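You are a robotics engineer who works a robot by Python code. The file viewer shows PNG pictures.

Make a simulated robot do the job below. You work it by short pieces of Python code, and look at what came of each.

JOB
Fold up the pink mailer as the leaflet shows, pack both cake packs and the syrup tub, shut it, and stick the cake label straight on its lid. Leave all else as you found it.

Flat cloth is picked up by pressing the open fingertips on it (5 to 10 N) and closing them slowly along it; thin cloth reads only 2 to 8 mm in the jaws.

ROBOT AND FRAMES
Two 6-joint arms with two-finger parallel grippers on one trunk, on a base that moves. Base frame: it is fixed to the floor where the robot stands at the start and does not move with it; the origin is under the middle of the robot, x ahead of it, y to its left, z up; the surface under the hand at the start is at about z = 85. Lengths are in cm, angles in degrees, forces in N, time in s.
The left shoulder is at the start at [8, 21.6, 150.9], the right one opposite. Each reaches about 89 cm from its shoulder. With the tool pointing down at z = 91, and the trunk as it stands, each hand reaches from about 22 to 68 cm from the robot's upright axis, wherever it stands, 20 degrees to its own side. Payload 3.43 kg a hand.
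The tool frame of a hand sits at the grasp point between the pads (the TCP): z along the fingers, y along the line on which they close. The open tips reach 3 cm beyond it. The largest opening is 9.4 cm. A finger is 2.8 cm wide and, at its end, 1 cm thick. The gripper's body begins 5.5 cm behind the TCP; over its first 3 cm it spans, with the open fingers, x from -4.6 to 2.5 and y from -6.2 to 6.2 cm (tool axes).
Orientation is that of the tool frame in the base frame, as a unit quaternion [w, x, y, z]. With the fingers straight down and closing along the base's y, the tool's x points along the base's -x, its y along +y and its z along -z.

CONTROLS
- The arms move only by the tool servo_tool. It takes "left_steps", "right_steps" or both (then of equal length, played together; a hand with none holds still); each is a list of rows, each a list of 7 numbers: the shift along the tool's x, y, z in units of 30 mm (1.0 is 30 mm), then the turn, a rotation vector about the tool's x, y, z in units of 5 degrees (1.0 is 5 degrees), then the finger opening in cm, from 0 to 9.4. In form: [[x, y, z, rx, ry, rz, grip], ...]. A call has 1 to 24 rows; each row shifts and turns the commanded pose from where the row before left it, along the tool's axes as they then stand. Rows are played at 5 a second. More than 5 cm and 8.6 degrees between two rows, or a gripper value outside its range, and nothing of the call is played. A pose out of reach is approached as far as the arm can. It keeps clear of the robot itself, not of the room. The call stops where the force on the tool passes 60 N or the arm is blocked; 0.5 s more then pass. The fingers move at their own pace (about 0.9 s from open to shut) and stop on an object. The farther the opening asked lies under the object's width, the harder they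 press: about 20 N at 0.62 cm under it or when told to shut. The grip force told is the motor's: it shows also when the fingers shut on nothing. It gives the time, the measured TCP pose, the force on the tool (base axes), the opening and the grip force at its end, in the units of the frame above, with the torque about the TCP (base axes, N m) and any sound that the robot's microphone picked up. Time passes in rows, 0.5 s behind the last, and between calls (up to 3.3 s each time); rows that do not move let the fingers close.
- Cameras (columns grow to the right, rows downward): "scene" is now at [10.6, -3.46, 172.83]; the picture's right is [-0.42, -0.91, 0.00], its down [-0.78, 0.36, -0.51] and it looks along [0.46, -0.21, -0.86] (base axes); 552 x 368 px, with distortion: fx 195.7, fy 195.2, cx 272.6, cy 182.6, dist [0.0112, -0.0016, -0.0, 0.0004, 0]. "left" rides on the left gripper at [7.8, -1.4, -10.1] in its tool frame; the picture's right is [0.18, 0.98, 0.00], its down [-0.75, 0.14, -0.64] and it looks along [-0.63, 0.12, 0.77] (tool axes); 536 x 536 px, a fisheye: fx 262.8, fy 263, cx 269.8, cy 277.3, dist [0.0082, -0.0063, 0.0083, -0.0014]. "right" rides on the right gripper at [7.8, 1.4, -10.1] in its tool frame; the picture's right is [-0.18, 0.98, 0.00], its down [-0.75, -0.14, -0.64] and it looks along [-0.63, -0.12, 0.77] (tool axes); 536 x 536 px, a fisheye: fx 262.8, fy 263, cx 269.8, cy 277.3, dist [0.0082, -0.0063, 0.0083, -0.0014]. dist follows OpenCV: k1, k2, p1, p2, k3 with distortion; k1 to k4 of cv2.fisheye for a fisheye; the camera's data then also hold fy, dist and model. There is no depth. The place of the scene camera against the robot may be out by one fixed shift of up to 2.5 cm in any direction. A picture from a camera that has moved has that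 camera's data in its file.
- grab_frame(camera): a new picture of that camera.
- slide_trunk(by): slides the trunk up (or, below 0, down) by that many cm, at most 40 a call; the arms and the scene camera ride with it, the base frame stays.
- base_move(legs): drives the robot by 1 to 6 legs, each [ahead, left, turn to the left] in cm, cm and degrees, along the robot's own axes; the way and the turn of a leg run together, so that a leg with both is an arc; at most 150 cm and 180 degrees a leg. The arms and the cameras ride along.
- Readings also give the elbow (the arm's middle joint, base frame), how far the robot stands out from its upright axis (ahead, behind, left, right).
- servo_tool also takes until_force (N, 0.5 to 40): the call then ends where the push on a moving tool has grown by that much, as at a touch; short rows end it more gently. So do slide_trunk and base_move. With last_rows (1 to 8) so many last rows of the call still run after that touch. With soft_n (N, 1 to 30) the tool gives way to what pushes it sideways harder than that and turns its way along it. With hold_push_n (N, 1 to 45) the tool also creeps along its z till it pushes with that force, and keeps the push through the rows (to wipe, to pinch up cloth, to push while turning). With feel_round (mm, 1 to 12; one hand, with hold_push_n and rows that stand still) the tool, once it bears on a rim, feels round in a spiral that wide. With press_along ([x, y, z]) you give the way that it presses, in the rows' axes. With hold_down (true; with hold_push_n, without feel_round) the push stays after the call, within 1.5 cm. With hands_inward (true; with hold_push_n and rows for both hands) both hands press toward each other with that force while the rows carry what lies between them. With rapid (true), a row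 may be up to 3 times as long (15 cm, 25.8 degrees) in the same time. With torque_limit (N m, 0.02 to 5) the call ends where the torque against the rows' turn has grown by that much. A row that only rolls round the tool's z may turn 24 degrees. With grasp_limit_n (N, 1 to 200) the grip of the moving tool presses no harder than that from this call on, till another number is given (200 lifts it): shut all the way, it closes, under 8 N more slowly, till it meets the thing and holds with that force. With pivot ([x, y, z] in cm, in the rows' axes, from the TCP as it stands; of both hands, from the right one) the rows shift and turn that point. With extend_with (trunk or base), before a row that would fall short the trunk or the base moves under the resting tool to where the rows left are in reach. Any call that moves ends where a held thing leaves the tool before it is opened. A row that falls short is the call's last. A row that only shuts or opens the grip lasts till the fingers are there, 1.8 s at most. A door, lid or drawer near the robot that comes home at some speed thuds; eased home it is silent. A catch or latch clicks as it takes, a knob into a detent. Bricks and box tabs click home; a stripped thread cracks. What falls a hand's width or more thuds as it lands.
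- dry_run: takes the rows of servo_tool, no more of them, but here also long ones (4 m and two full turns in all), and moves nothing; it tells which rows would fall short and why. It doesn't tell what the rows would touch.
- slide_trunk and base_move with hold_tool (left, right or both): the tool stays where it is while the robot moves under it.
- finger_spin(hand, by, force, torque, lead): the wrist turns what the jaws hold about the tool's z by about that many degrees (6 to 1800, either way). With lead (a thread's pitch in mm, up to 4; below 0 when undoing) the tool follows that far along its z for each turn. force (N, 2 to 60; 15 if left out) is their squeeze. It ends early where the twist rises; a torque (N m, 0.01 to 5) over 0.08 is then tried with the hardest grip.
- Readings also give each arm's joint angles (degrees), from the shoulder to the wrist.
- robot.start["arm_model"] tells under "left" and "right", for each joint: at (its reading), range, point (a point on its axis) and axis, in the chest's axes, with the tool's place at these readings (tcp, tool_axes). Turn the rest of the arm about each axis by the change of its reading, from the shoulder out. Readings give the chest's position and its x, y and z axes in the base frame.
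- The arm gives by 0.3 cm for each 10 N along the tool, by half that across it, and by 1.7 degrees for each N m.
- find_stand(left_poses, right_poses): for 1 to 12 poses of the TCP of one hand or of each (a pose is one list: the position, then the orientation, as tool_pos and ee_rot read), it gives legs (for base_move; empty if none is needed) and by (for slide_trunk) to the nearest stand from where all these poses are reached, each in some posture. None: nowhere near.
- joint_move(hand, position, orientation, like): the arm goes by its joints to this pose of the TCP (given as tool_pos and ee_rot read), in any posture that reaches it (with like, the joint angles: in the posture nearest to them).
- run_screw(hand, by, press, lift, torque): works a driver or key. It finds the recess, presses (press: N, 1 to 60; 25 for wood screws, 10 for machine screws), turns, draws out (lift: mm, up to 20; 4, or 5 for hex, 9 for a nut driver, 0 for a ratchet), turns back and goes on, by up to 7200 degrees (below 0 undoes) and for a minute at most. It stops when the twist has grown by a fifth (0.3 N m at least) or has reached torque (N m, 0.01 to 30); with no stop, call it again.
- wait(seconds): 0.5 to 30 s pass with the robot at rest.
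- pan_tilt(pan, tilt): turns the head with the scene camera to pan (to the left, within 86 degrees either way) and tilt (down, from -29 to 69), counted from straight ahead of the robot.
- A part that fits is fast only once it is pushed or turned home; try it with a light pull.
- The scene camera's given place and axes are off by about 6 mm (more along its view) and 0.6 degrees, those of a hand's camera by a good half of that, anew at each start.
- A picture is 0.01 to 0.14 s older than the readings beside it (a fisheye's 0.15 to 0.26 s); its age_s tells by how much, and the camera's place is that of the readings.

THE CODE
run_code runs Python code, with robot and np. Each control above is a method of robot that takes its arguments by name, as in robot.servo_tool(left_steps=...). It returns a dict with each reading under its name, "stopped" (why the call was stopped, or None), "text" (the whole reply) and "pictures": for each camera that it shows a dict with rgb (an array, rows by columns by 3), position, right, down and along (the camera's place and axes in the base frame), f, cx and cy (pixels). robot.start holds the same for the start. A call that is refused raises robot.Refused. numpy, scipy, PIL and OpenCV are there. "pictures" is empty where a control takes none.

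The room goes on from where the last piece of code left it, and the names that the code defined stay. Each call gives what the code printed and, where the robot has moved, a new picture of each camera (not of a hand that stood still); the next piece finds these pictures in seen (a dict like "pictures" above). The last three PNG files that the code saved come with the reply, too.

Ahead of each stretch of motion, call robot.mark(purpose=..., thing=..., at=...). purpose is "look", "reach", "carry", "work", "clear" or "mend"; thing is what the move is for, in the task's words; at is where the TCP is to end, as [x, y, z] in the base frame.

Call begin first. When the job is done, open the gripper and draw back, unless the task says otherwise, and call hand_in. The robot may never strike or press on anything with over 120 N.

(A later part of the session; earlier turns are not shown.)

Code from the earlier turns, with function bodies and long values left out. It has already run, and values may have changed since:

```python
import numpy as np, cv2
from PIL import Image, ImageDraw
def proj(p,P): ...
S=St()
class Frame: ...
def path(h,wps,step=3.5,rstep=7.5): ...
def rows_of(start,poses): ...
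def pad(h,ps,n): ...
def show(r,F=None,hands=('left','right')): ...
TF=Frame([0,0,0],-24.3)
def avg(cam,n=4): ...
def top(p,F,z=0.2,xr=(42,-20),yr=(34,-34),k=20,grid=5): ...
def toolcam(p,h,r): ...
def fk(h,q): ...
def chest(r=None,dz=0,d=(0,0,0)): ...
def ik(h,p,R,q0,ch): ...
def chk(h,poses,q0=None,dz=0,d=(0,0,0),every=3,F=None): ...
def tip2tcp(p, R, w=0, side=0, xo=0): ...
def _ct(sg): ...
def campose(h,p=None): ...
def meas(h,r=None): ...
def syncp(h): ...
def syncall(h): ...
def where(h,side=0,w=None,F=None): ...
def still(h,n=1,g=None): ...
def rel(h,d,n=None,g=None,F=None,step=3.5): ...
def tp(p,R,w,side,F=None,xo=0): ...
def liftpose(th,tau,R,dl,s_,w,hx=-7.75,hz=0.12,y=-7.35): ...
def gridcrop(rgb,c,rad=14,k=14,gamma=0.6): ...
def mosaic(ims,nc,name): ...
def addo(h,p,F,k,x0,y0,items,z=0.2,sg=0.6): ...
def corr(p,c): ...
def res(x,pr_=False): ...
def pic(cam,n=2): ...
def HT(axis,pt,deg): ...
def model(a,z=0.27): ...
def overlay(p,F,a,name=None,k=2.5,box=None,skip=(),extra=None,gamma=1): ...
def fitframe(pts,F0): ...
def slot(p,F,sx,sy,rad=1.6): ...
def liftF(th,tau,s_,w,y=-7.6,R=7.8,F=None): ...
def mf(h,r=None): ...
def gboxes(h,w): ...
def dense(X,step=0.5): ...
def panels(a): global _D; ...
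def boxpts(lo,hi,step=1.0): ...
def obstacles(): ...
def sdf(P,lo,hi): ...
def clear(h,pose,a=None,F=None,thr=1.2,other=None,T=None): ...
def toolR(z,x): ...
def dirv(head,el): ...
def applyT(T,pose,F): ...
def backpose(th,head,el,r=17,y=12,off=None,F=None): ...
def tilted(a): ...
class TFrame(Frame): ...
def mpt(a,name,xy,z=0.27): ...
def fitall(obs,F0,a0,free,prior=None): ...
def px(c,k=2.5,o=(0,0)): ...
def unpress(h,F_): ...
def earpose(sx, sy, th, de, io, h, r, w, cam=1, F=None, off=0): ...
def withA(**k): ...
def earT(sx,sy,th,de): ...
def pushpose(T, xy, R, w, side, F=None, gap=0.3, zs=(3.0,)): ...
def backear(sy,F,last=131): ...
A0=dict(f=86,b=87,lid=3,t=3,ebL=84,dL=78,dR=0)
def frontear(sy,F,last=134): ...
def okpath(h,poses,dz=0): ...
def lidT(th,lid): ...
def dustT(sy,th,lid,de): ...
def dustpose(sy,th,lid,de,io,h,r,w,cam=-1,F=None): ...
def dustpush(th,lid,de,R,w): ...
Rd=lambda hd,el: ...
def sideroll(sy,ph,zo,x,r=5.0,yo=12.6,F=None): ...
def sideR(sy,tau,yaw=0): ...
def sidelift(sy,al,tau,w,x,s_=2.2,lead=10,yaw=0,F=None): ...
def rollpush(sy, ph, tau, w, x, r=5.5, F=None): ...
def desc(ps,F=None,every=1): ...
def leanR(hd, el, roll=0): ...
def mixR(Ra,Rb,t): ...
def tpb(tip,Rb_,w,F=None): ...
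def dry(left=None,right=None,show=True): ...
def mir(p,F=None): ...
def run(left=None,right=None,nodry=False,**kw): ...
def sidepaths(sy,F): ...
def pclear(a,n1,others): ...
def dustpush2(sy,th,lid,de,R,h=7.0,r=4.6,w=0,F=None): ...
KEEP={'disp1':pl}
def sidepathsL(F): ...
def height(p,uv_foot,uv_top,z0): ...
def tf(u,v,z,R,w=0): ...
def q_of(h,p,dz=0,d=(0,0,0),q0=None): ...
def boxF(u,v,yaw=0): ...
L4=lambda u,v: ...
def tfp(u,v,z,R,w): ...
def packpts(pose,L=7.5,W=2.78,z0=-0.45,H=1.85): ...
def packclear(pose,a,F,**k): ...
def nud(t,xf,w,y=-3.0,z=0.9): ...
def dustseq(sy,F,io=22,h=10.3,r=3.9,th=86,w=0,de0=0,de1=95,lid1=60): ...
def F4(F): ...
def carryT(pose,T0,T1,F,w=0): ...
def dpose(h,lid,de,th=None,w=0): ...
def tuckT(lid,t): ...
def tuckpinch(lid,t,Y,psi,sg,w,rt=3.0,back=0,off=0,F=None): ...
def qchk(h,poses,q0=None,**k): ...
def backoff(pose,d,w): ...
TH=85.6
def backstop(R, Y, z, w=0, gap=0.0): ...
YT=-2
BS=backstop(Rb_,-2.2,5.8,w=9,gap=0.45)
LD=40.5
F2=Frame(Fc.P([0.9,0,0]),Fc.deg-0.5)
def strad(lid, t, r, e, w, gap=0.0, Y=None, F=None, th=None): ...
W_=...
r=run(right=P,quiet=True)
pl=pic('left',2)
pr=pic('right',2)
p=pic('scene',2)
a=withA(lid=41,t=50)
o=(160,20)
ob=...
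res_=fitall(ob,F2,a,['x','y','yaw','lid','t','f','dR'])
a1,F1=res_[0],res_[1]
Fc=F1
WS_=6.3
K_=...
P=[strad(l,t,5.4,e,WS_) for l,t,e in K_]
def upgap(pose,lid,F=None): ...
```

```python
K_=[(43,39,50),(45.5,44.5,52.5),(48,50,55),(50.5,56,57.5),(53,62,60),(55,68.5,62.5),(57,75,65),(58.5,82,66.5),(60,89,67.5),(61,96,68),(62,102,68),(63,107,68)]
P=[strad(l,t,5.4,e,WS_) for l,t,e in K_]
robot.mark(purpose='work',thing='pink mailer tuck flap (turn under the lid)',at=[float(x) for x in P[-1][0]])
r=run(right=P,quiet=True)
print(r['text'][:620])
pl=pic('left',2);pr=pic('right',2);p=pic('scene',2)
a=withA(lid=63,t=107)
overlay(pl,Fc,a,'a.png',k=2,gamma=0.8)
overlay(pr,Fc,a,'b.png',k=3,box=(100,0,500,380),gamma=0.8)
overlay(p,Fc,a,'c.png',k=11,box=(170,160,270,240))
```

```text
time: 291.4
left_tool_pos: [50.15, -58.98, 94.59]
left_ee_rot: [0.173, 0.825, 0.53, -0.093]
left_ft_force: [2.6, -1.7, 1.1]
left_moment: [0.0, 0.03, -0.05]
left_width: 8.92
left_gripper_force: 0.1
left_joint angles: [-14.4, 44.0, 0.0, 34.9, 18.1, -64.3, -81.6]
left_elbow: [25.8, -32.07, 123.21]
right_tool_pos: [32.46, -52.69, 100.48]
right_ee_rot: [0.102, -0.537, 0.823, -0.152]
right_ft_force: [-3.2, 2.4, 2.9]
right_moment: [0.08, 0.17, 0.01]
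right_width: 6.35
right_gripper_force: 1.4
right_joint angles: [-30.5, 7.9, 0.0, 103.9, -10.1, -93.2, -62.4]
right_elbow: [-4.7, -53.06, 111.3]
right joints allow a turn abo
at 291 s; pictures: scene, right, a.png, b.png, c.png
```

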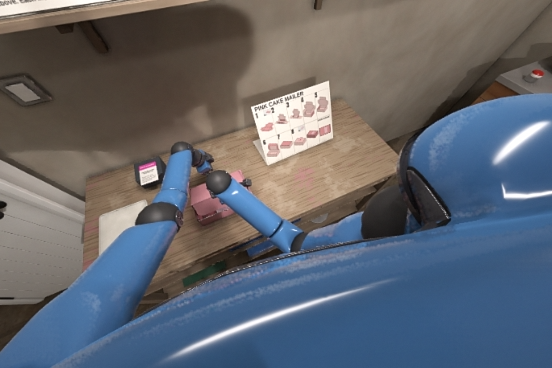

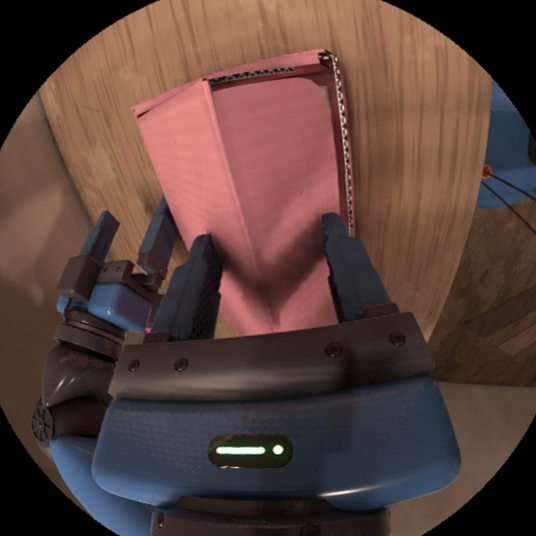

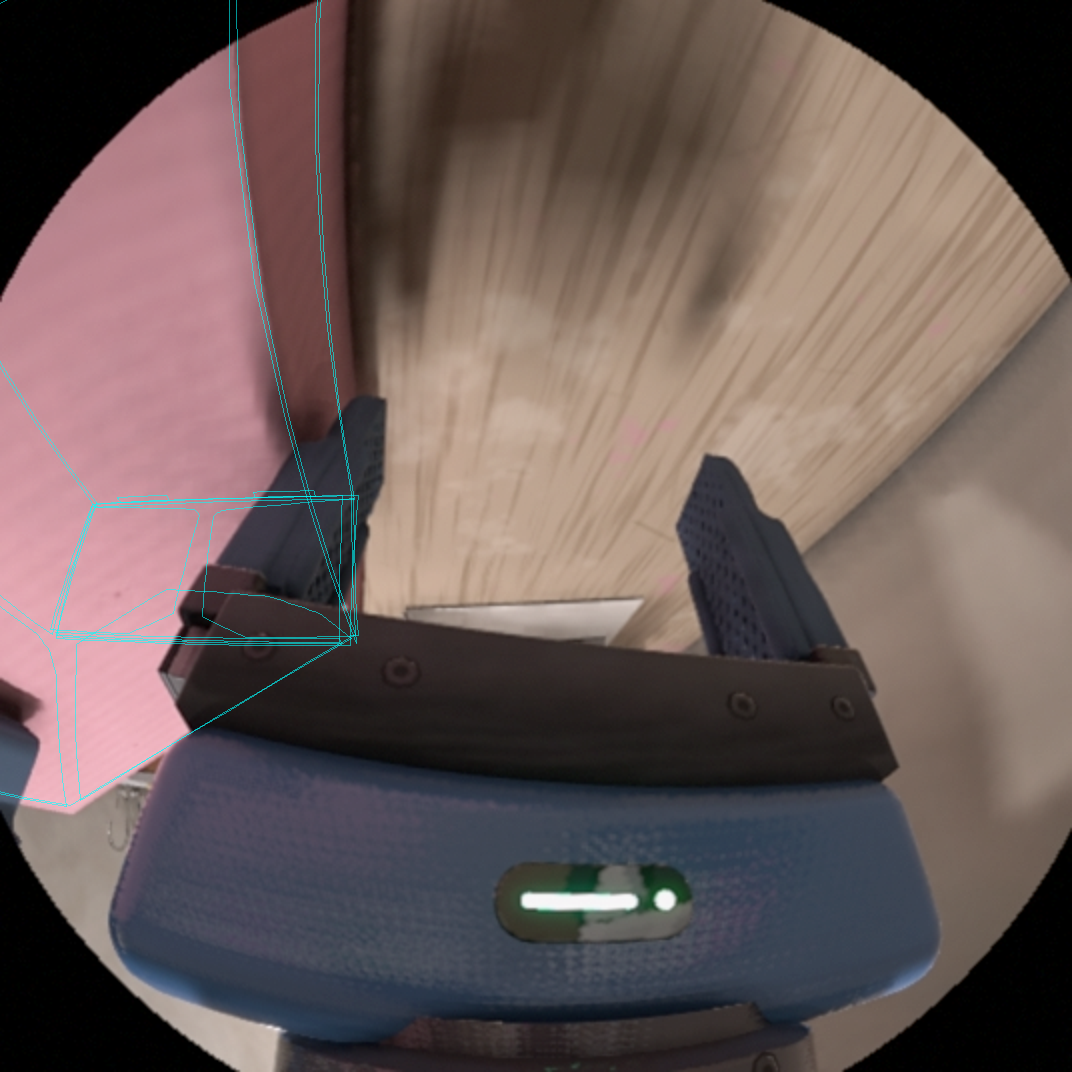

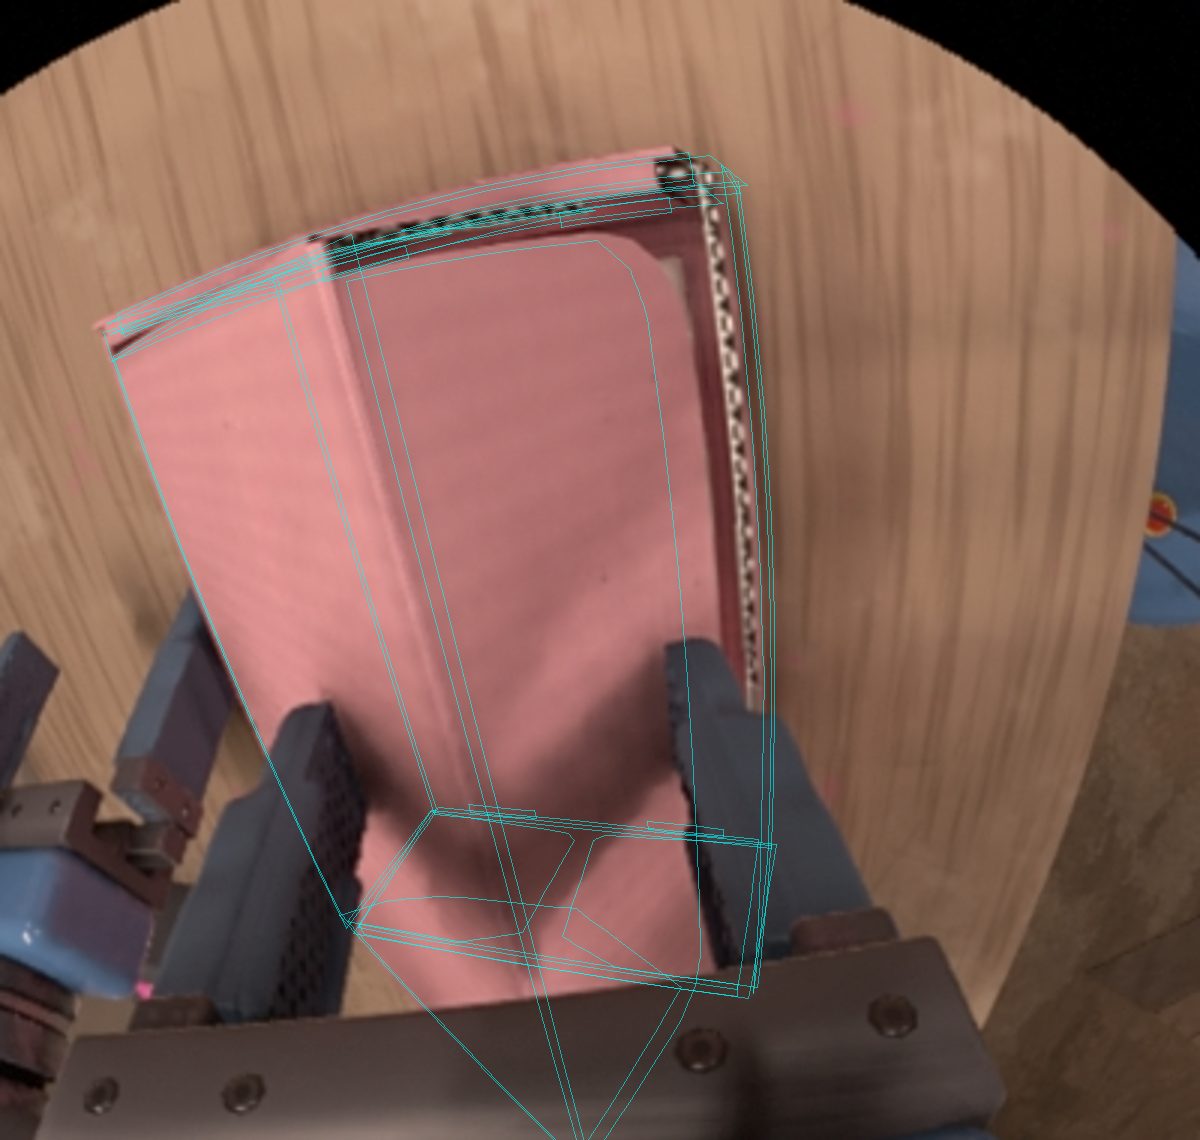

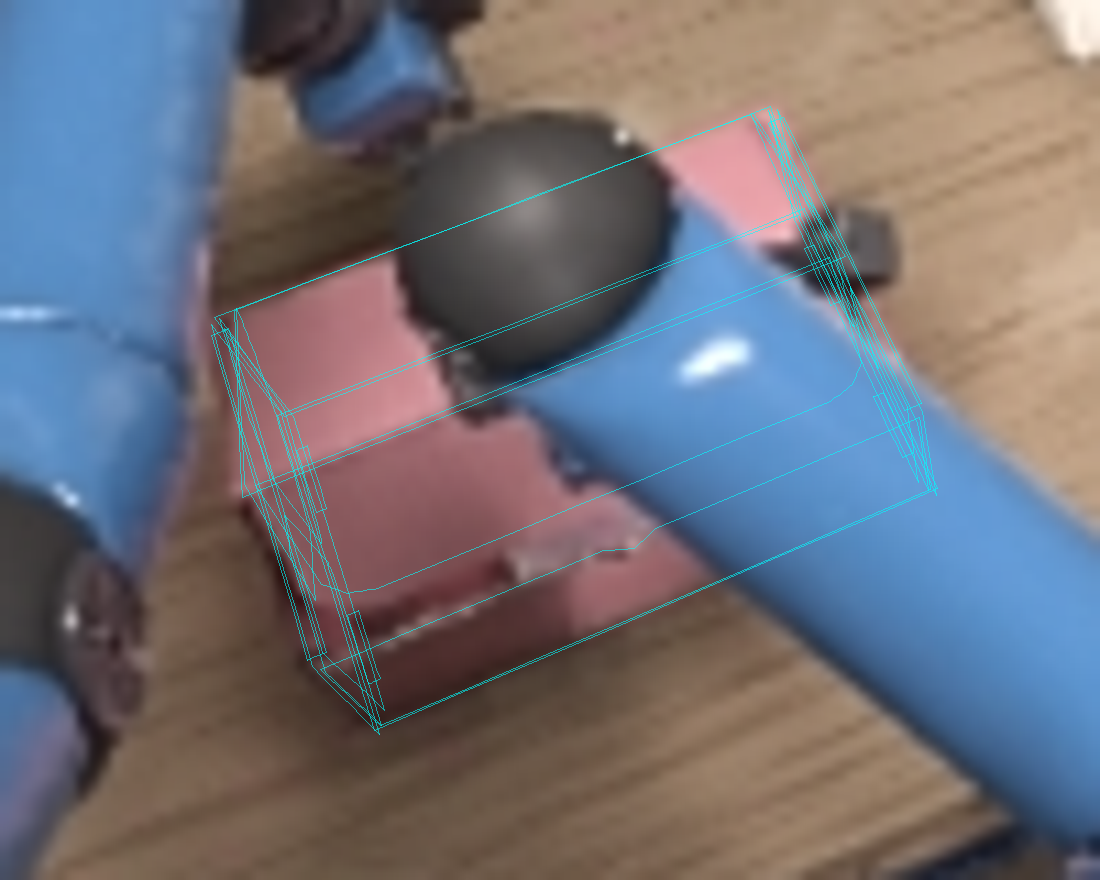

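```python
KEEP['st1']=pr
o=(100,0)
ob=[(pr,px((312,240),3,o),'lid',(31.2,-11.15),0.0),(pr,px((112,360),3,o),'lid',(15.75,-11.15),0.0),
(pr,px((706,165),3,o),'f',(-15.6,-11.95),0.13),(pr,px((590,207),3,o),'dR',(28.1,-18.05),0.13),(pr,px((692,320),3,o),'t',(38.5,-8.9),0.0),(pr,px((600,233),3,o),'t',(36.9,-10.6),0.0),
(p,px((368,722),11,(170,160)),'f',(-7.9,12.2),0.0),(p,px((370,612),11,(170,160)),'t',(38.5,9),0.0),(p,px((240,495),11,(170,160)),'lid',(31.2,11.15),0.0),
(pl,px((74,812),2),'lid',(31.2,-11.15),0.0)]
res_=fitall(ob,Fc,a,['x','y','yaw','lid','t'])
a1,F1=res_[0],res_[1]
overlay(pr,F1,a1,'b.png',k=6,box=(190,30,390,260),gamma=0.8)
print('tip',mpt(a1,'t',(38.5,0),0).round(2),'wall',mpt(a1,'f',(-15.6,5),0.27).round(2))
c=campose('right');print('hand',F1.inv(c[0]).round(2),'cmd',F1.inv(S.cmd['right'][0]).round(2),'model pose',F1.inv(strad(a1['lid'],a1['t'],5.4,68,WS_,F=F1)[0]).round(2),upgap(c+(WS_,),a1['lid'],F1))
```

```text
{'x': 0.1, 'y': 0.03, 'yaw': 0.62, 'lid': 62.93, 't': 102.35} res [0.2, 0.8, -3.6, 2.0, 3.4, -0.9, -2.7, -1.2, -4.4, -0.2, 5.5, 0.7, 0.9, 1.1, 1.2, -0.7, -0.1, -0.4, 1.4, 0.4]
tip [-7.35  0.    9.27] wall [-8.17  5.    7.94]
hand [-4.83 -1.86 15.54] cmd [-4.56 -1.98 15.16] model pose [-4.82 -2.   15.34] (np.float64(0.02), np.float64(10.9))
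at 291 s; pictures: b.png
```

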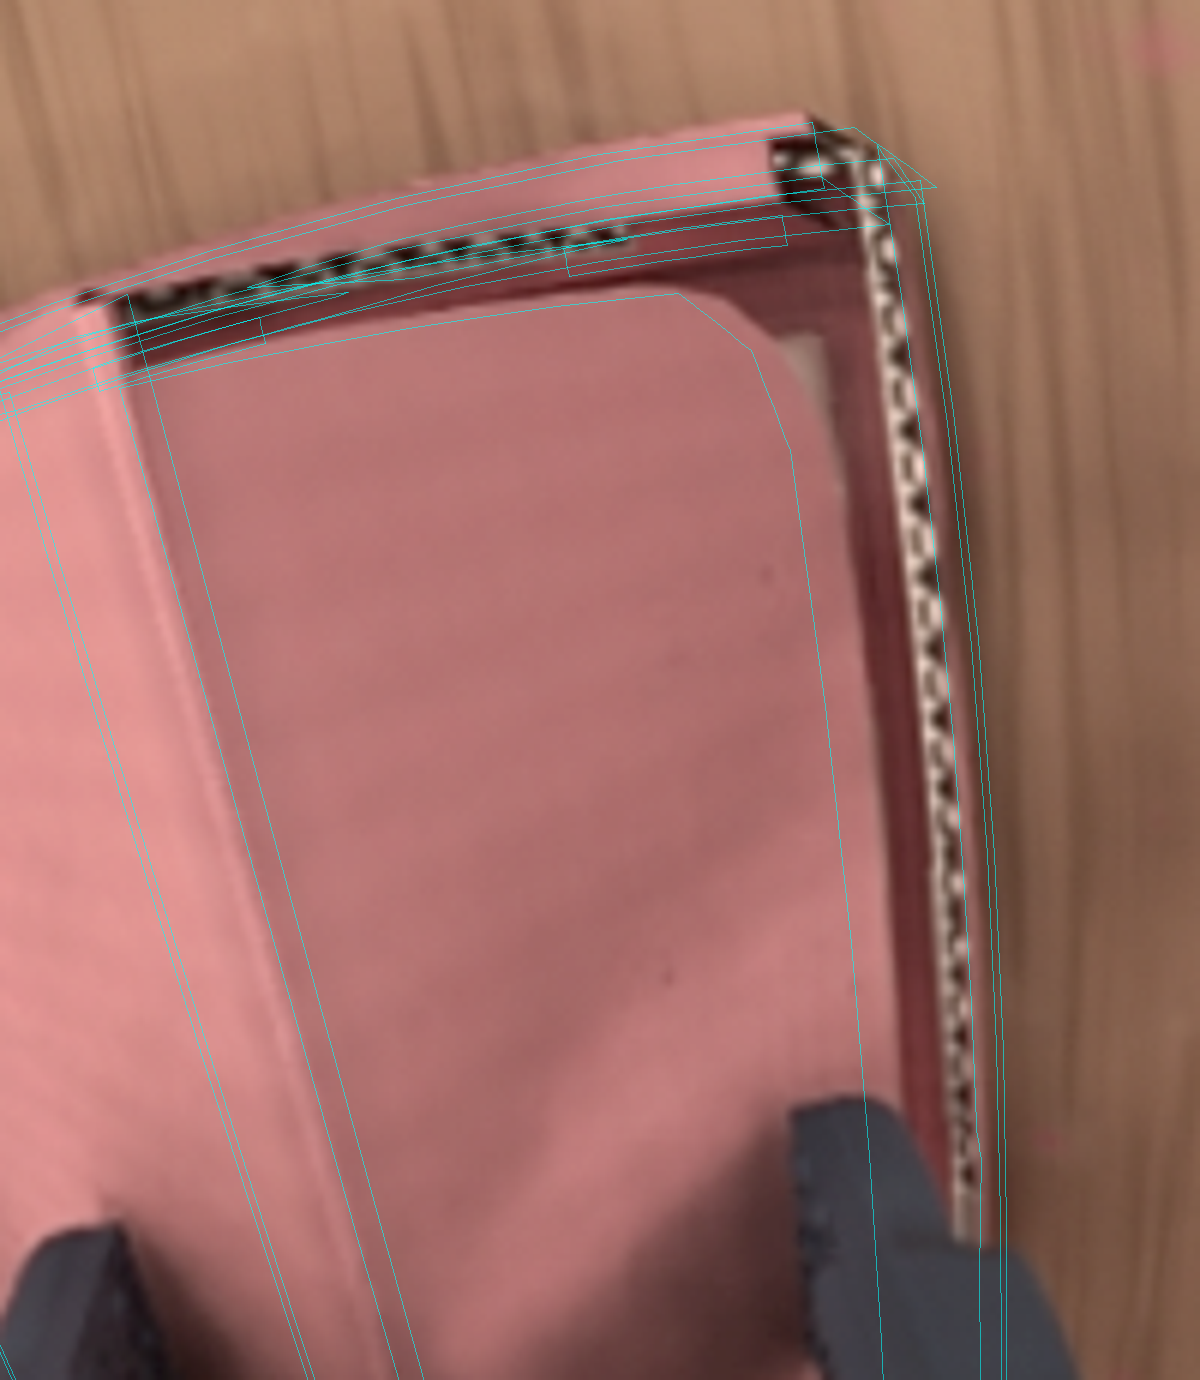

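```python
Fc=Frame(Fc.P([0.2,0,0]),Fc.deg+0.4);S.F=Fc
K2=[(63.6,109,68),(65.5,110,66.5),(67.5,110,65),(69.5,110,63),(71.5,110,61),(73.5,110,59)]
P=[strad(l,t,5.4,e,WS_) for l,t,e in K2]
for (l,t,e),p_ in zip(K2,P):
    print(l,t,upgap(p_,l),mpt(withA(lid=l,t=t),'t',(38.5,0),0).round(1),clear('right',p_,withA(lid=l,t=t),Fc,0.8))
robot.mark(purpose='work',thing='pink mailer lid (tuck flap inside the front wall)',at=[float(x) for x in P[-1][0]])
r=run(right=P,quiet=True,until_force=9)
print(r['text'][:620])
pl=pic('left',2);pr=pic('right',2);p=pic('scene',2)
a=withA(lid=73,t=104)
overlay(pr,Fc,a,'b.png',k=3,box=(100,0,500,380),gamma=0.8)
Image.fromarray(p['rgb']).crop((170,160,270,240)).resize((1100,880),Image.BICUBIC).save('c.png')
```

```text
63.6 109 (np.float64(-0.02), np.float64(10.2)) [-6.5  0.   8.8] ['lid:f- 0.1', 't:f+ 0.0']
65.5 110 (np.float64(-0.03), np.float64(10.0)) [-6.4 -0.   8.3] ['lid:f- -0.0', 't:f+ 0.0']
67.5 110 (np.float64(-0.07), np.float64(10.0)) [-6.4 -0.   7.8] ['lid:f- -0.1', 't:f+ 0.0']
69.5 110 (np.float64(-0.07), np.float64(10.0)) [-6.4  0.   7.3] ['lid:f- -0.1', 't:f+ 0.0']
71.5 110 (np.float64(-0.07), np.float64(10.0)) [-6.4  0.   6.8] ['lid:f- -0.1', 't:f+ 0.0']
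73.5 110 (np.float64(-0.07), np.float64(10.0)) [-6.3  0.   6.3] ['lid:f- -0.1', 't:f+ 0.0']
time: 292.9
left_tool_pos: [50.15, -58.99, 94.58]
left_ee_rot: [0.171, 0.826, 0.529, -0.093]
left_ft_force: [3.0, 0.0, 1.5]
left_moment: [0.04, -0.01, -0.05]
left_width: 8.89
left_gripper_force: 0.0
left_joint angles: [-14.3, 44.0, 0.0, 34.9, 18.1, -64.4, -81.7]
left_elbow: [25.79, -31.86, 123.29]
right_tool_pos: [32.0, -52.54, 98.04]
right_ee_rot: [0.145, -0.529, 0.807, -0.218]
right_ft_force: [-2.8, -1.2, 1.6]
right_moment: [0.01, 0.12, 0.01]
right_width: 6.42
right_gripper_force: 2.1
right_joint angles: [-33.3, 1.9, 0.0, 103.9, -15.8, -79.8, -58.6]
right_elbow: [-8.79, -53.29, 110.67]
right joints allow a turn
at 293 s; pictures: scene, right, b.png, c.png
```

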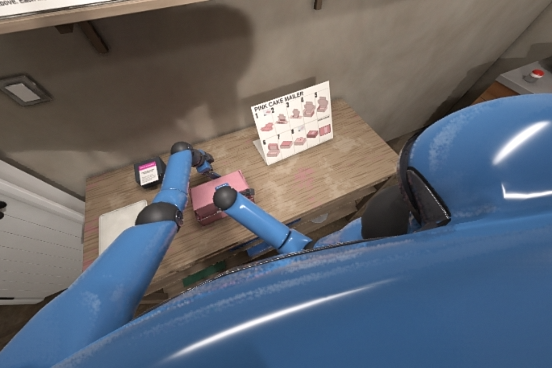

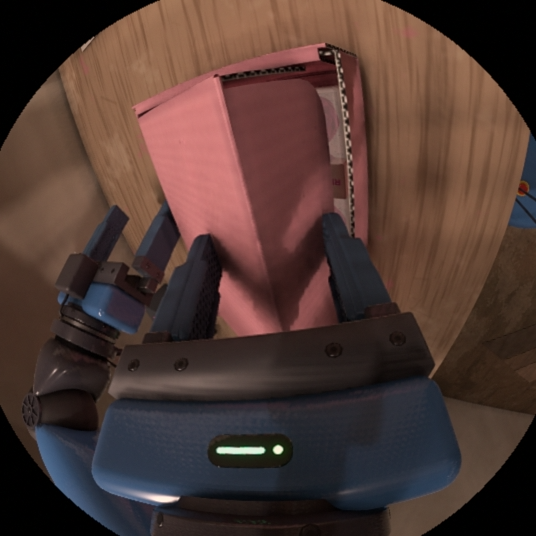

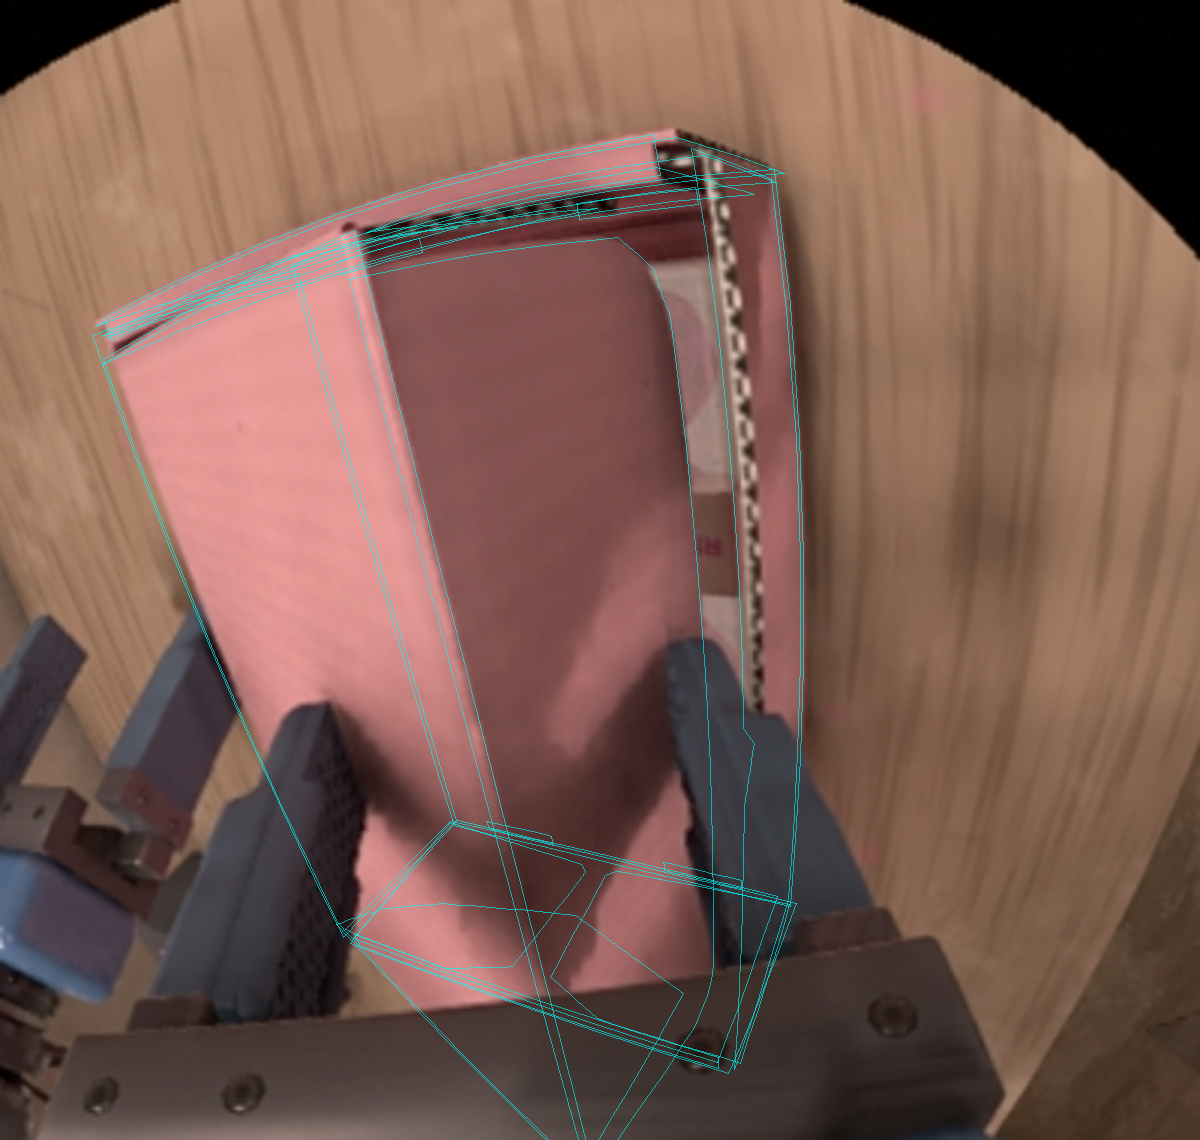

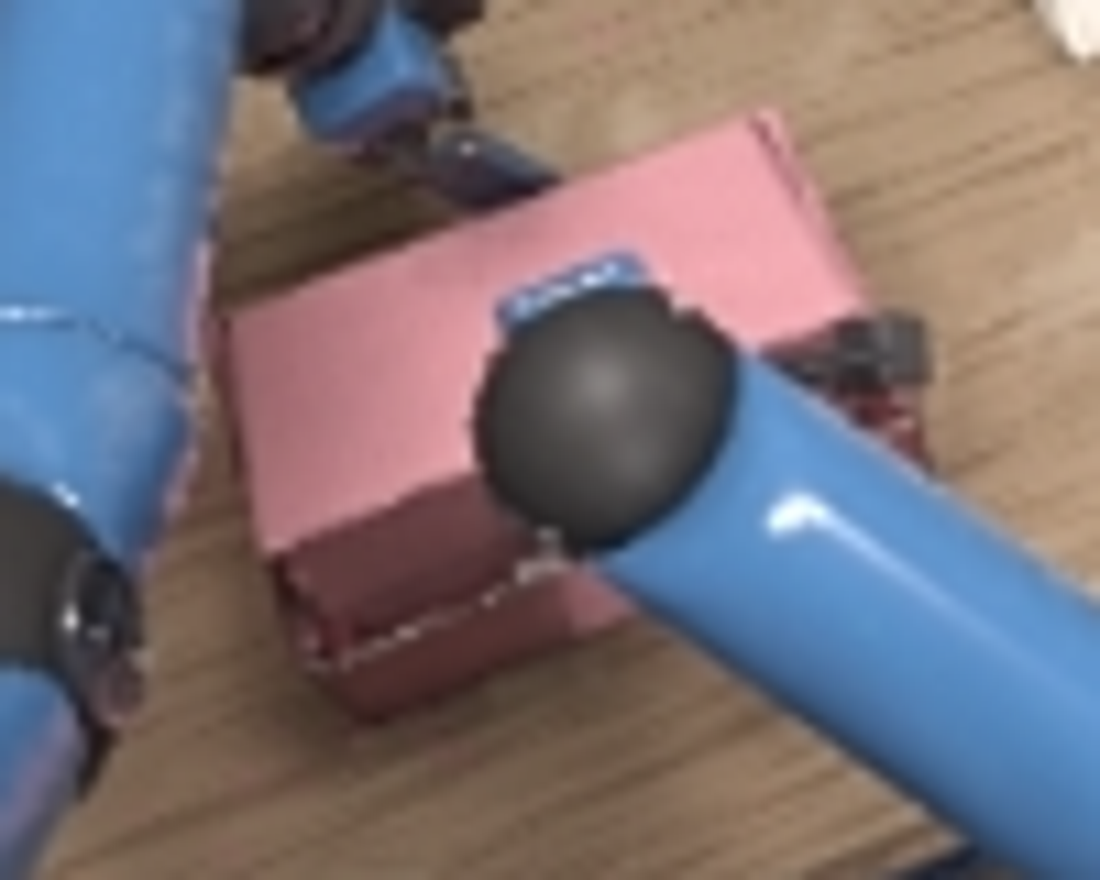

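```python
Fc=Frame(Fc.P([-0.2,0,0]),Fc.deg);S.F=Fc
def onlid(lid,s_,e,w,gap=0.0,Y=None,wc=None):
    T=lidT(TH,lid);n=-T[:3,2]
    er=np.radians(e);z=np.array([np.cos(er),0,-np.sin(er)]);y=np.array([np.sin(er),0,np.cos(er)])
    x=np.array([0,-1.,0]);R=np.column_stack([x,np.cross(z,x),z])
    c=T[:3,:3]@np.array([15.7+s_,YT if Y is None else Y,0.0])+T[:3,3]+n*(gap+0.5*abs(y@n))
    return Fc.pose(c-y*(w/2+0.5)-3*z,R)+(w if wc is None else wc,)
print(upgap(S.cmd['right'][:2]+(6.3,),73.5))
K3=[(74,9.6,65,6.3,7.6),(74.5,9.8,72,6.8,9.4),(75.5,10.1,79,7.8,9.4),(77,10.5,85,8.8,9.4),(80,10.9,88,9.4,9.4),(84,11.2,89,9.4,9.4),(88,11.4,90,9.4,9.4),(91,11.5,90,9.4,9.4)]
P=[onlid(l,s_,e,w,wc=wc) for l,s_,e,w,wc in K3]
for k_,p_ in zip(K3,P): print(k_[0],clear('right',p_[:2]+(k_[3],),withA(lid=k_[0],t=93),Fc,0.9))
chk('right',P,every=3)
robot.mark(purpose='work',thing='pink mailer lid (shut it)',at=[float(x) for x in P[-1][0]])
r=run(right=P,quiet=True)
print(r['text'][:620])
pr=pic('right',2);p=pic('scene',2)
a=withA(lid=90,t=90)
overlay(pr,Fc,a,'b.png',k=3,box=(100,0,500,380),gamma=0.8)
Image.fromarray(p['rgb']).crop((170,160,270,240)).resize((1100,880),Image.BICUBIC).save('c.png')
```

```text
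(np.float64(0.0), np.float64(9.8))
74 ['f:f+ 0.9', 'lid:f- 0.0', 't:f+ -0.6']
74.5 ['lid:f- 0.1', 't:f+ 0.1']
75.5 ['lid:f- 0.0']
77 ['lid:f- 0.0']
80 ['lid:f- 0.0']
84 ['lid:f- 0.0']
88 ['lid:f- 0.0']
91 ['lid:f- 0.0']
0 [-31.   5. 102. -12. -85. -61.] e0.00 mg30 dq5 elb [-41. -18.  26.] wr [-14.  -2.  32.] 
3 [ -28.   13.   97.   -2. -105.  -64.] e0.00 mg10 dq6 elb [-36. -16.  27.] wr [-8. -2. 34.] 
6 [ -28.   13.   95.    0. -107.  -63.] e0.00 mg8 dq1 elb [-36. -16.  27.] wr [-8. -2. 33.] 
7 [ -28.   12.   94.    0. -106.  -63.] e0.00 mg9 dq1 elb [-36. -16.  27.] wr [-8. -2. 32.] 
time: 295.0
left_tool_pos: [50.16, -59.13, 94.45]
left_ee_rot: [0.172, 0.825, 0.53, -0.094]
left_ft_force: [-0.2, 0.3, -0.2]
left_moment: [-0.04, 0.02, 0.02]
left_width: 8.97
left_gripper_force: 0.1
left_joint angles: [-14.4, 43.9, 0.0, 35.1, 18.1, -64.4, -81.6]
left_elbow: [25.9, -32.38, 122.94]
right_tool_pos: [28.93, -51.3, 97.34]
right_ee_rot: [-0.001, -0.549, 0.836, 0.002]
right_ft_force: [2.5, 1.0, 2.8]
right_moment: [-0.03, -0.15, 0.04]
right_width: 9.43
right_gripper_force: 0.1
right_joint angles: [-28.1, 12.1, 0.0, 95.1, 0.1, -107.4, -63.1]
right_elbow: [-2.21, -53.24, 112.08]
right joints allow a turn a
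at 295 s; pictures: scene, right, b.png, c.png
```

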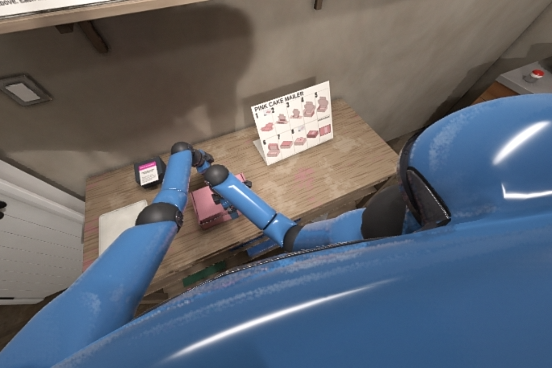

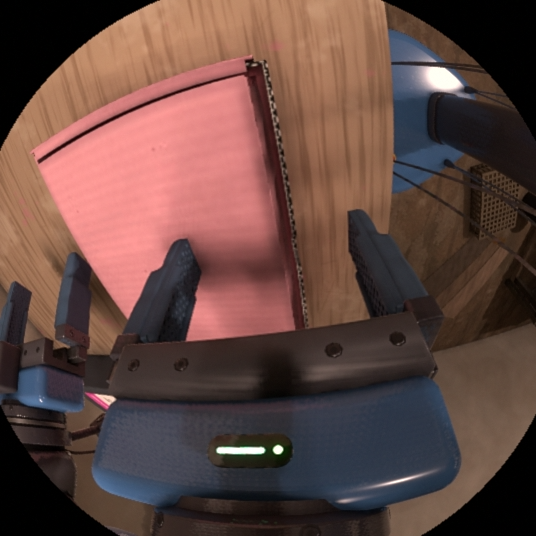

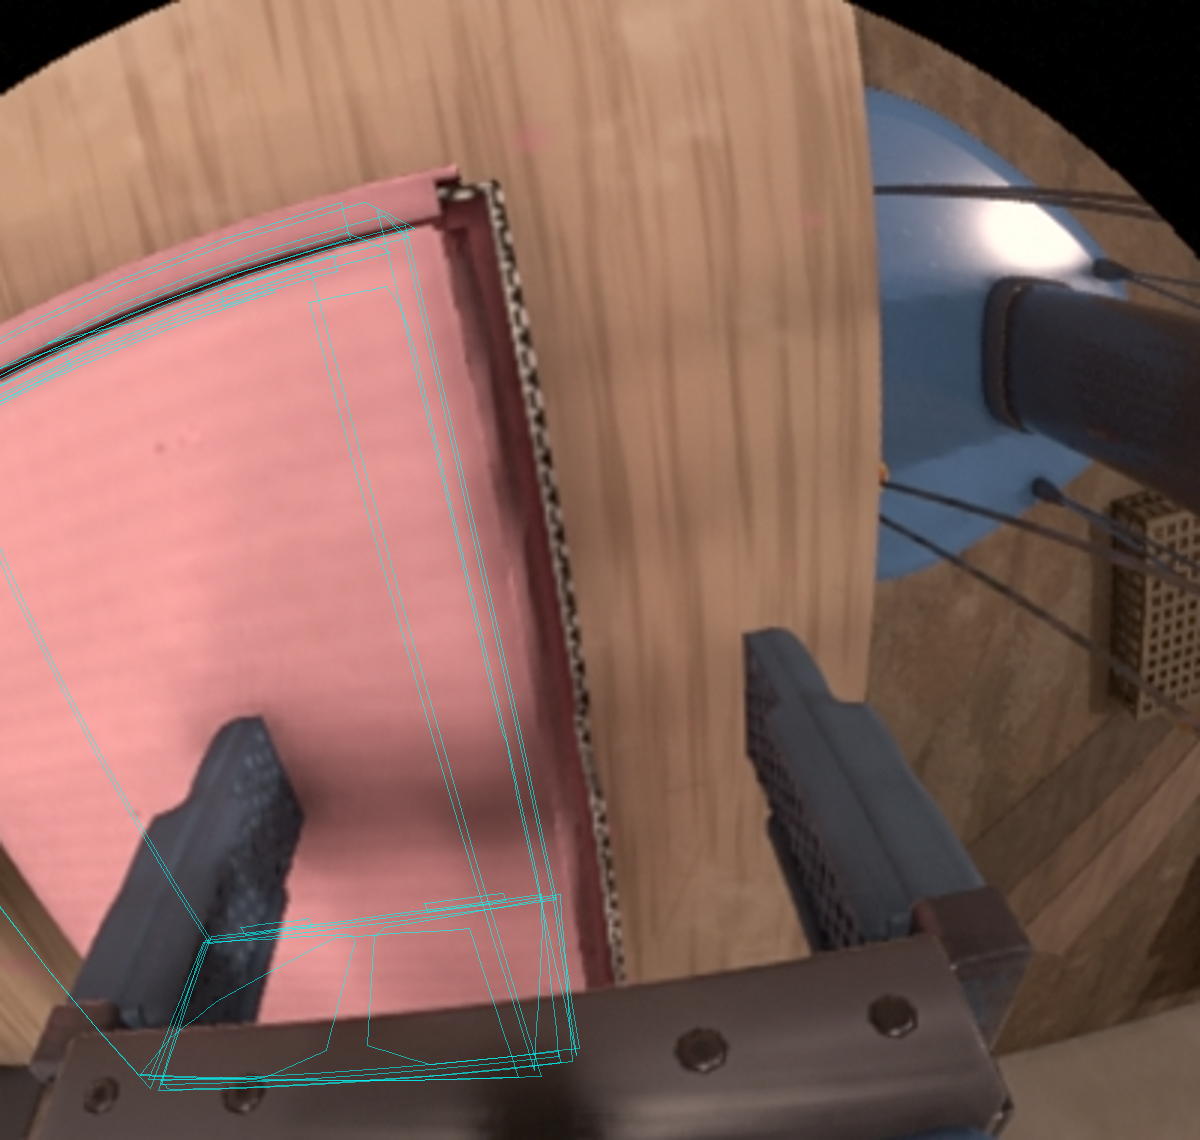

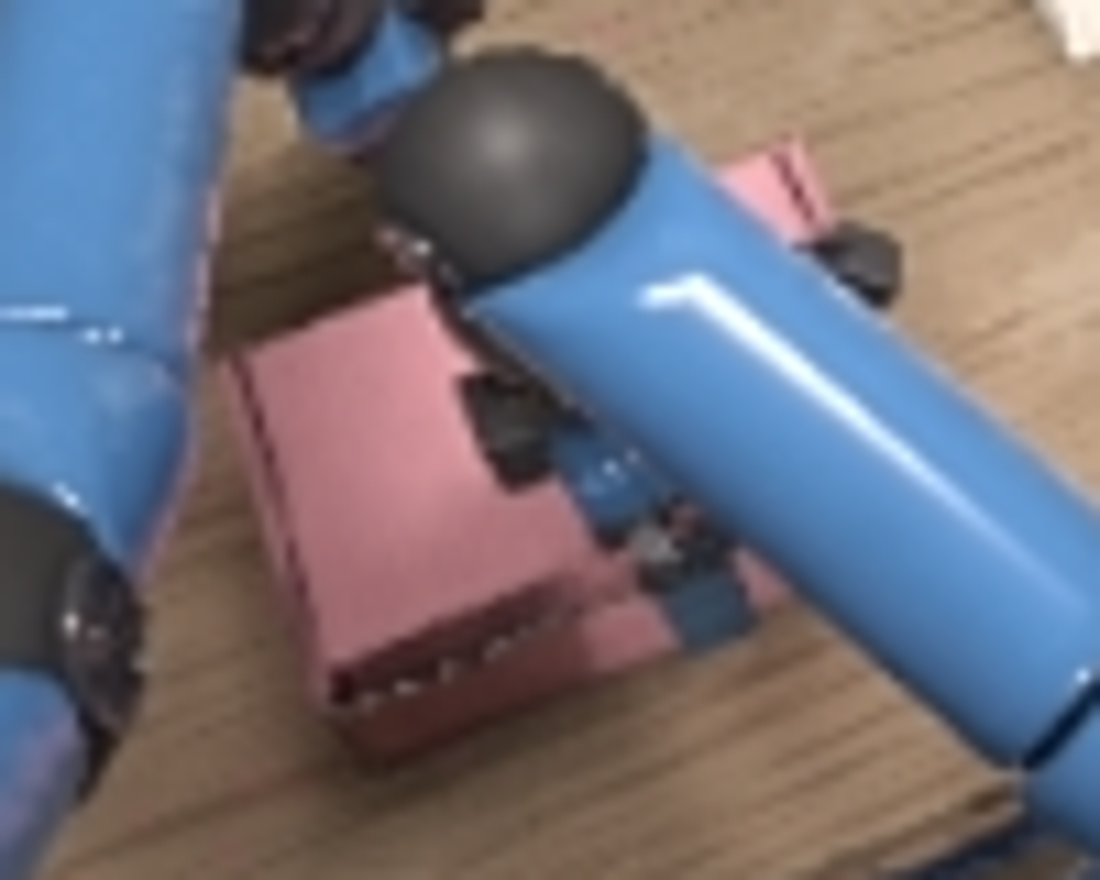

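```python
c=S.cmd['right']
P=[(c[0]+np.array([0,0,-0.35*i]),c[1],9.4) for i in range(1,7)]
robot.mark(purpose='work',thing='pink mailer lid (press home)',at=[float(x) for x in P[-1][0]])
r=run(right=P,until_force=12)
pr=pic('right',2);p=pic('scene',2)
print(Fc.inv(campose('right')[0])-[0,0,3],mf('right'))
Image.fromarray(pr['rgb']).crop((20,20,380,380)).resize((1080,1080),Image.BICUBIC).save('b.png')
```

```text
t 297.0 stopped: stopped in row 6 (right hand): the force on the tool changed by as much as was asked; the commanded pose now lies on the row's line, as far along as the tool got
  right pos [-8.6  -1.85 10.79] z [ 0.  0. -1.] y [-1.  0. -0.] F [0.6 0.1 2.3] M [ 0.04 -0.08  0.04] w 9.43 gf 0.2 err [-0.34  0.15  1.  ] 0.3 q [-28.1, 11.5, 0.0, 93.0, 0.1, -104.2, -62.9]
  > right joints allow a turn about the tool's z of: [230.0, -110.0]
  > stopped in row 6 (right hand): the force on the tool changed by as much as was asked; the commanded pose now lies on the row's line, as far along as the tool got
[-8.57042648 -1.86148326  7.60148977] [0.63 0.05 2.3 ]
at 297 s; pictures: scene, right, b.png
```

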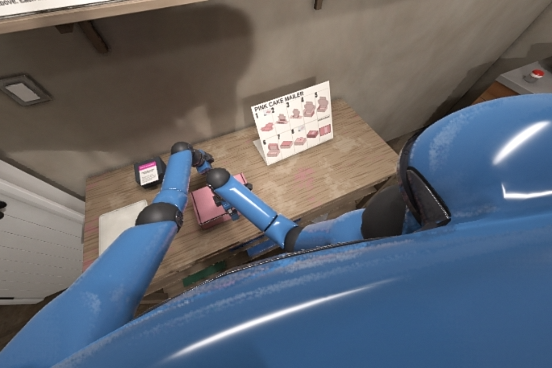

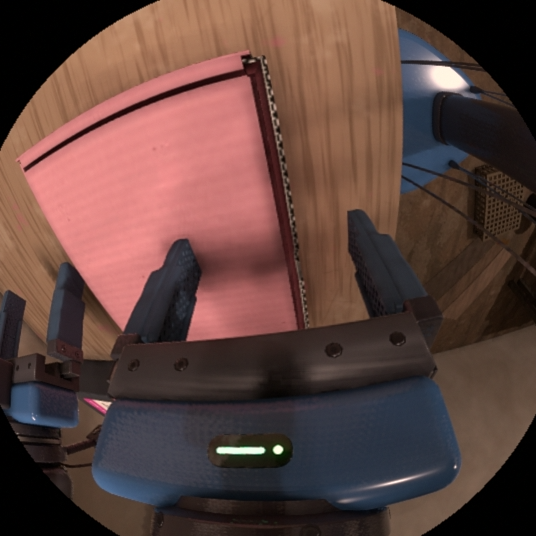

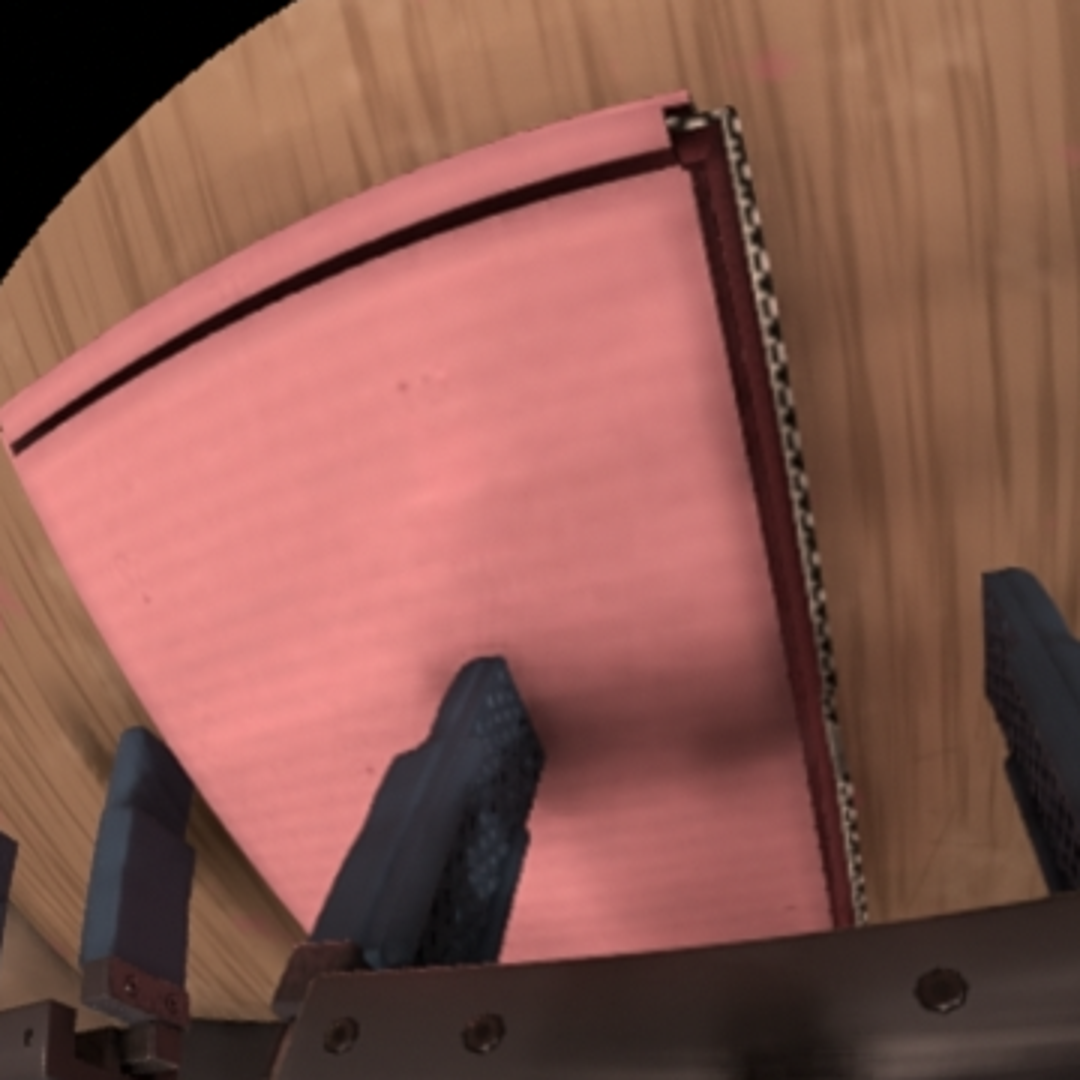

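```python
print(list(KEEP.keys()))
c0=TF.P([82,-5,9]) if TF.P([0,0,0])[2]>50 else TF.P([82,-5,94])
print(c0)
ims=[];CR={}
for k_ in KEEP:
    q=KEEP[k_]
    if not isinstance(q,dict) or 'rgb' not in q: continue
    uv=np.array(proj(q,c0)).ravel();d=np.linalg.norm(c0-np.array(q['position']))
    print(k_,uv.round(0),round(d,1),TF.inv(np.array(q['position'])).round(1))
```

```text
['disp1', 'items1', 'items2', 'sc1', 'p0', 'items3', 'items4', 'boxL', 'green1', 'purple1', 'tub1', 'packed', 'preL', 'lid30L', 'lid60L', 'lid60R', 'sc60', 'relL', 'relR', 'relS', 'preT', 'twR', 'twL', 'st0', 'st1']
[ 72.67749689 -38.30119379  94.        ]
disp1 [438. 282.] 47.3 [ 36.3 -10.8 104.5]
items1 [298. 476.] 54.9 [ 30.  -16.2 107.4]
items2 [310. 478.] 54.3 [ 31.2 -23.3 100. ]
sc1 [148. 172.] 110.3 [  9.7 -36.7 171.1]
p0 [  7. 280.] 53.1 [ 40.8  20.3 115.8]
items3 [348. 462.] 39.1 [ 47.7 -22.8 100. ]
items4 [330. 418.] 40.4 [ 47.4 -21.  107.1]
boxL [335. 412.] 41.2 [ 47.1 -22.  107.8]
green1 [402. 376.] 33.6 [ 62.2  18.5 107.5]
purple1 [451. 413.] 38.0 [ 52.7  17.8 102.2]
tub1 [186. 452.] 44.2 [ 40.    5.8 102.1]
packed [657. 178.] 32.9 [ 52.9 -18.2 102.1]
preL [498. 161.] 26.7 [ 63.9   0.8 112.8]
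lid30L [337. 244.] 46.5 [ 41.  -24.3 104.2]
lid60L [349. 190.] 47.4 [ 38.7 -24.2  91.6]
lid60R [479. 142.] 56.8 [ 38.1 -40.9  90.8]
sc60 [146. 169.] 108.7 [ 10.1 -36.7 169.1]
relL [310. 225.] 53.0 [ 30.9 -17.3 100.5]
relR [425. 181.] 66.0 [ 28.4 -43.6  94.5]
relS [145. 169.] 108.6 [ 10.1 -36.7 169. ]
preT [224. 271.] 63.5 [ 40.2 -43.3 122.5]
twR [399. 278.] 56.7 [ 40.3 -43.2  98. ]
twL [693. -86.] 24.3 [ 67.1 -22.9 101. ]
st0 [242. 275.] 60.7 [ 42.4 -43.2 119.6]
st1 [165. 350.] 54.6 [ 46.2 -43.1 109.5]
at 297 s; pictures: none, as the robot has not moved
```

```python
def cropat(k_,rad,size=700,P=None):
    q=KEEP[k_];uv=np.array(proj(q,c0 if P is None else P)).ravel();x0=int(round(uv[0]-rad));y0=int(round(uv[1]-rad));kk=size/(2*rad)
    CR[k_]=(kk,(x0,y0))
    im=Image.fromarray(q['rgb']).crop((x0,y0,x0+2*rad,y0+2*rad)).resize((size,size),Image.BICUBIC)
    im=Image.fromarray((255*(np.array(im)/255.)**0.8).astype('uint8'));ImageDraw.Draw(im).text((5,5),k_,fill=(0,255,0));return np.array(im)
Image.fromarray(np.hstack([cropat('preL',100),cropat('disp1',56)])).save('a.png')
Image.fromarray(np.hstack([cropat('green1',90),cropat('purple1',70)])).save('b.png')
Image.fromarray(np.hstack([cropat('lid30L',50),cropat('sc60',22)])).save('c.png')
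print(CR)
```

```text
{'preL': (3.5, (398, 61)), 'disp1': (6.25, (382, 226)), 'green1': (3.888888888888889, (312, 286)), 'purple1': (5.0, (381, 343)), 'lid30L': (7.0, (287, 194)), 'sc60': (15.909090909090908, (124, 147))}
at 297 s; pictures: a.png, b.png, c.png
```

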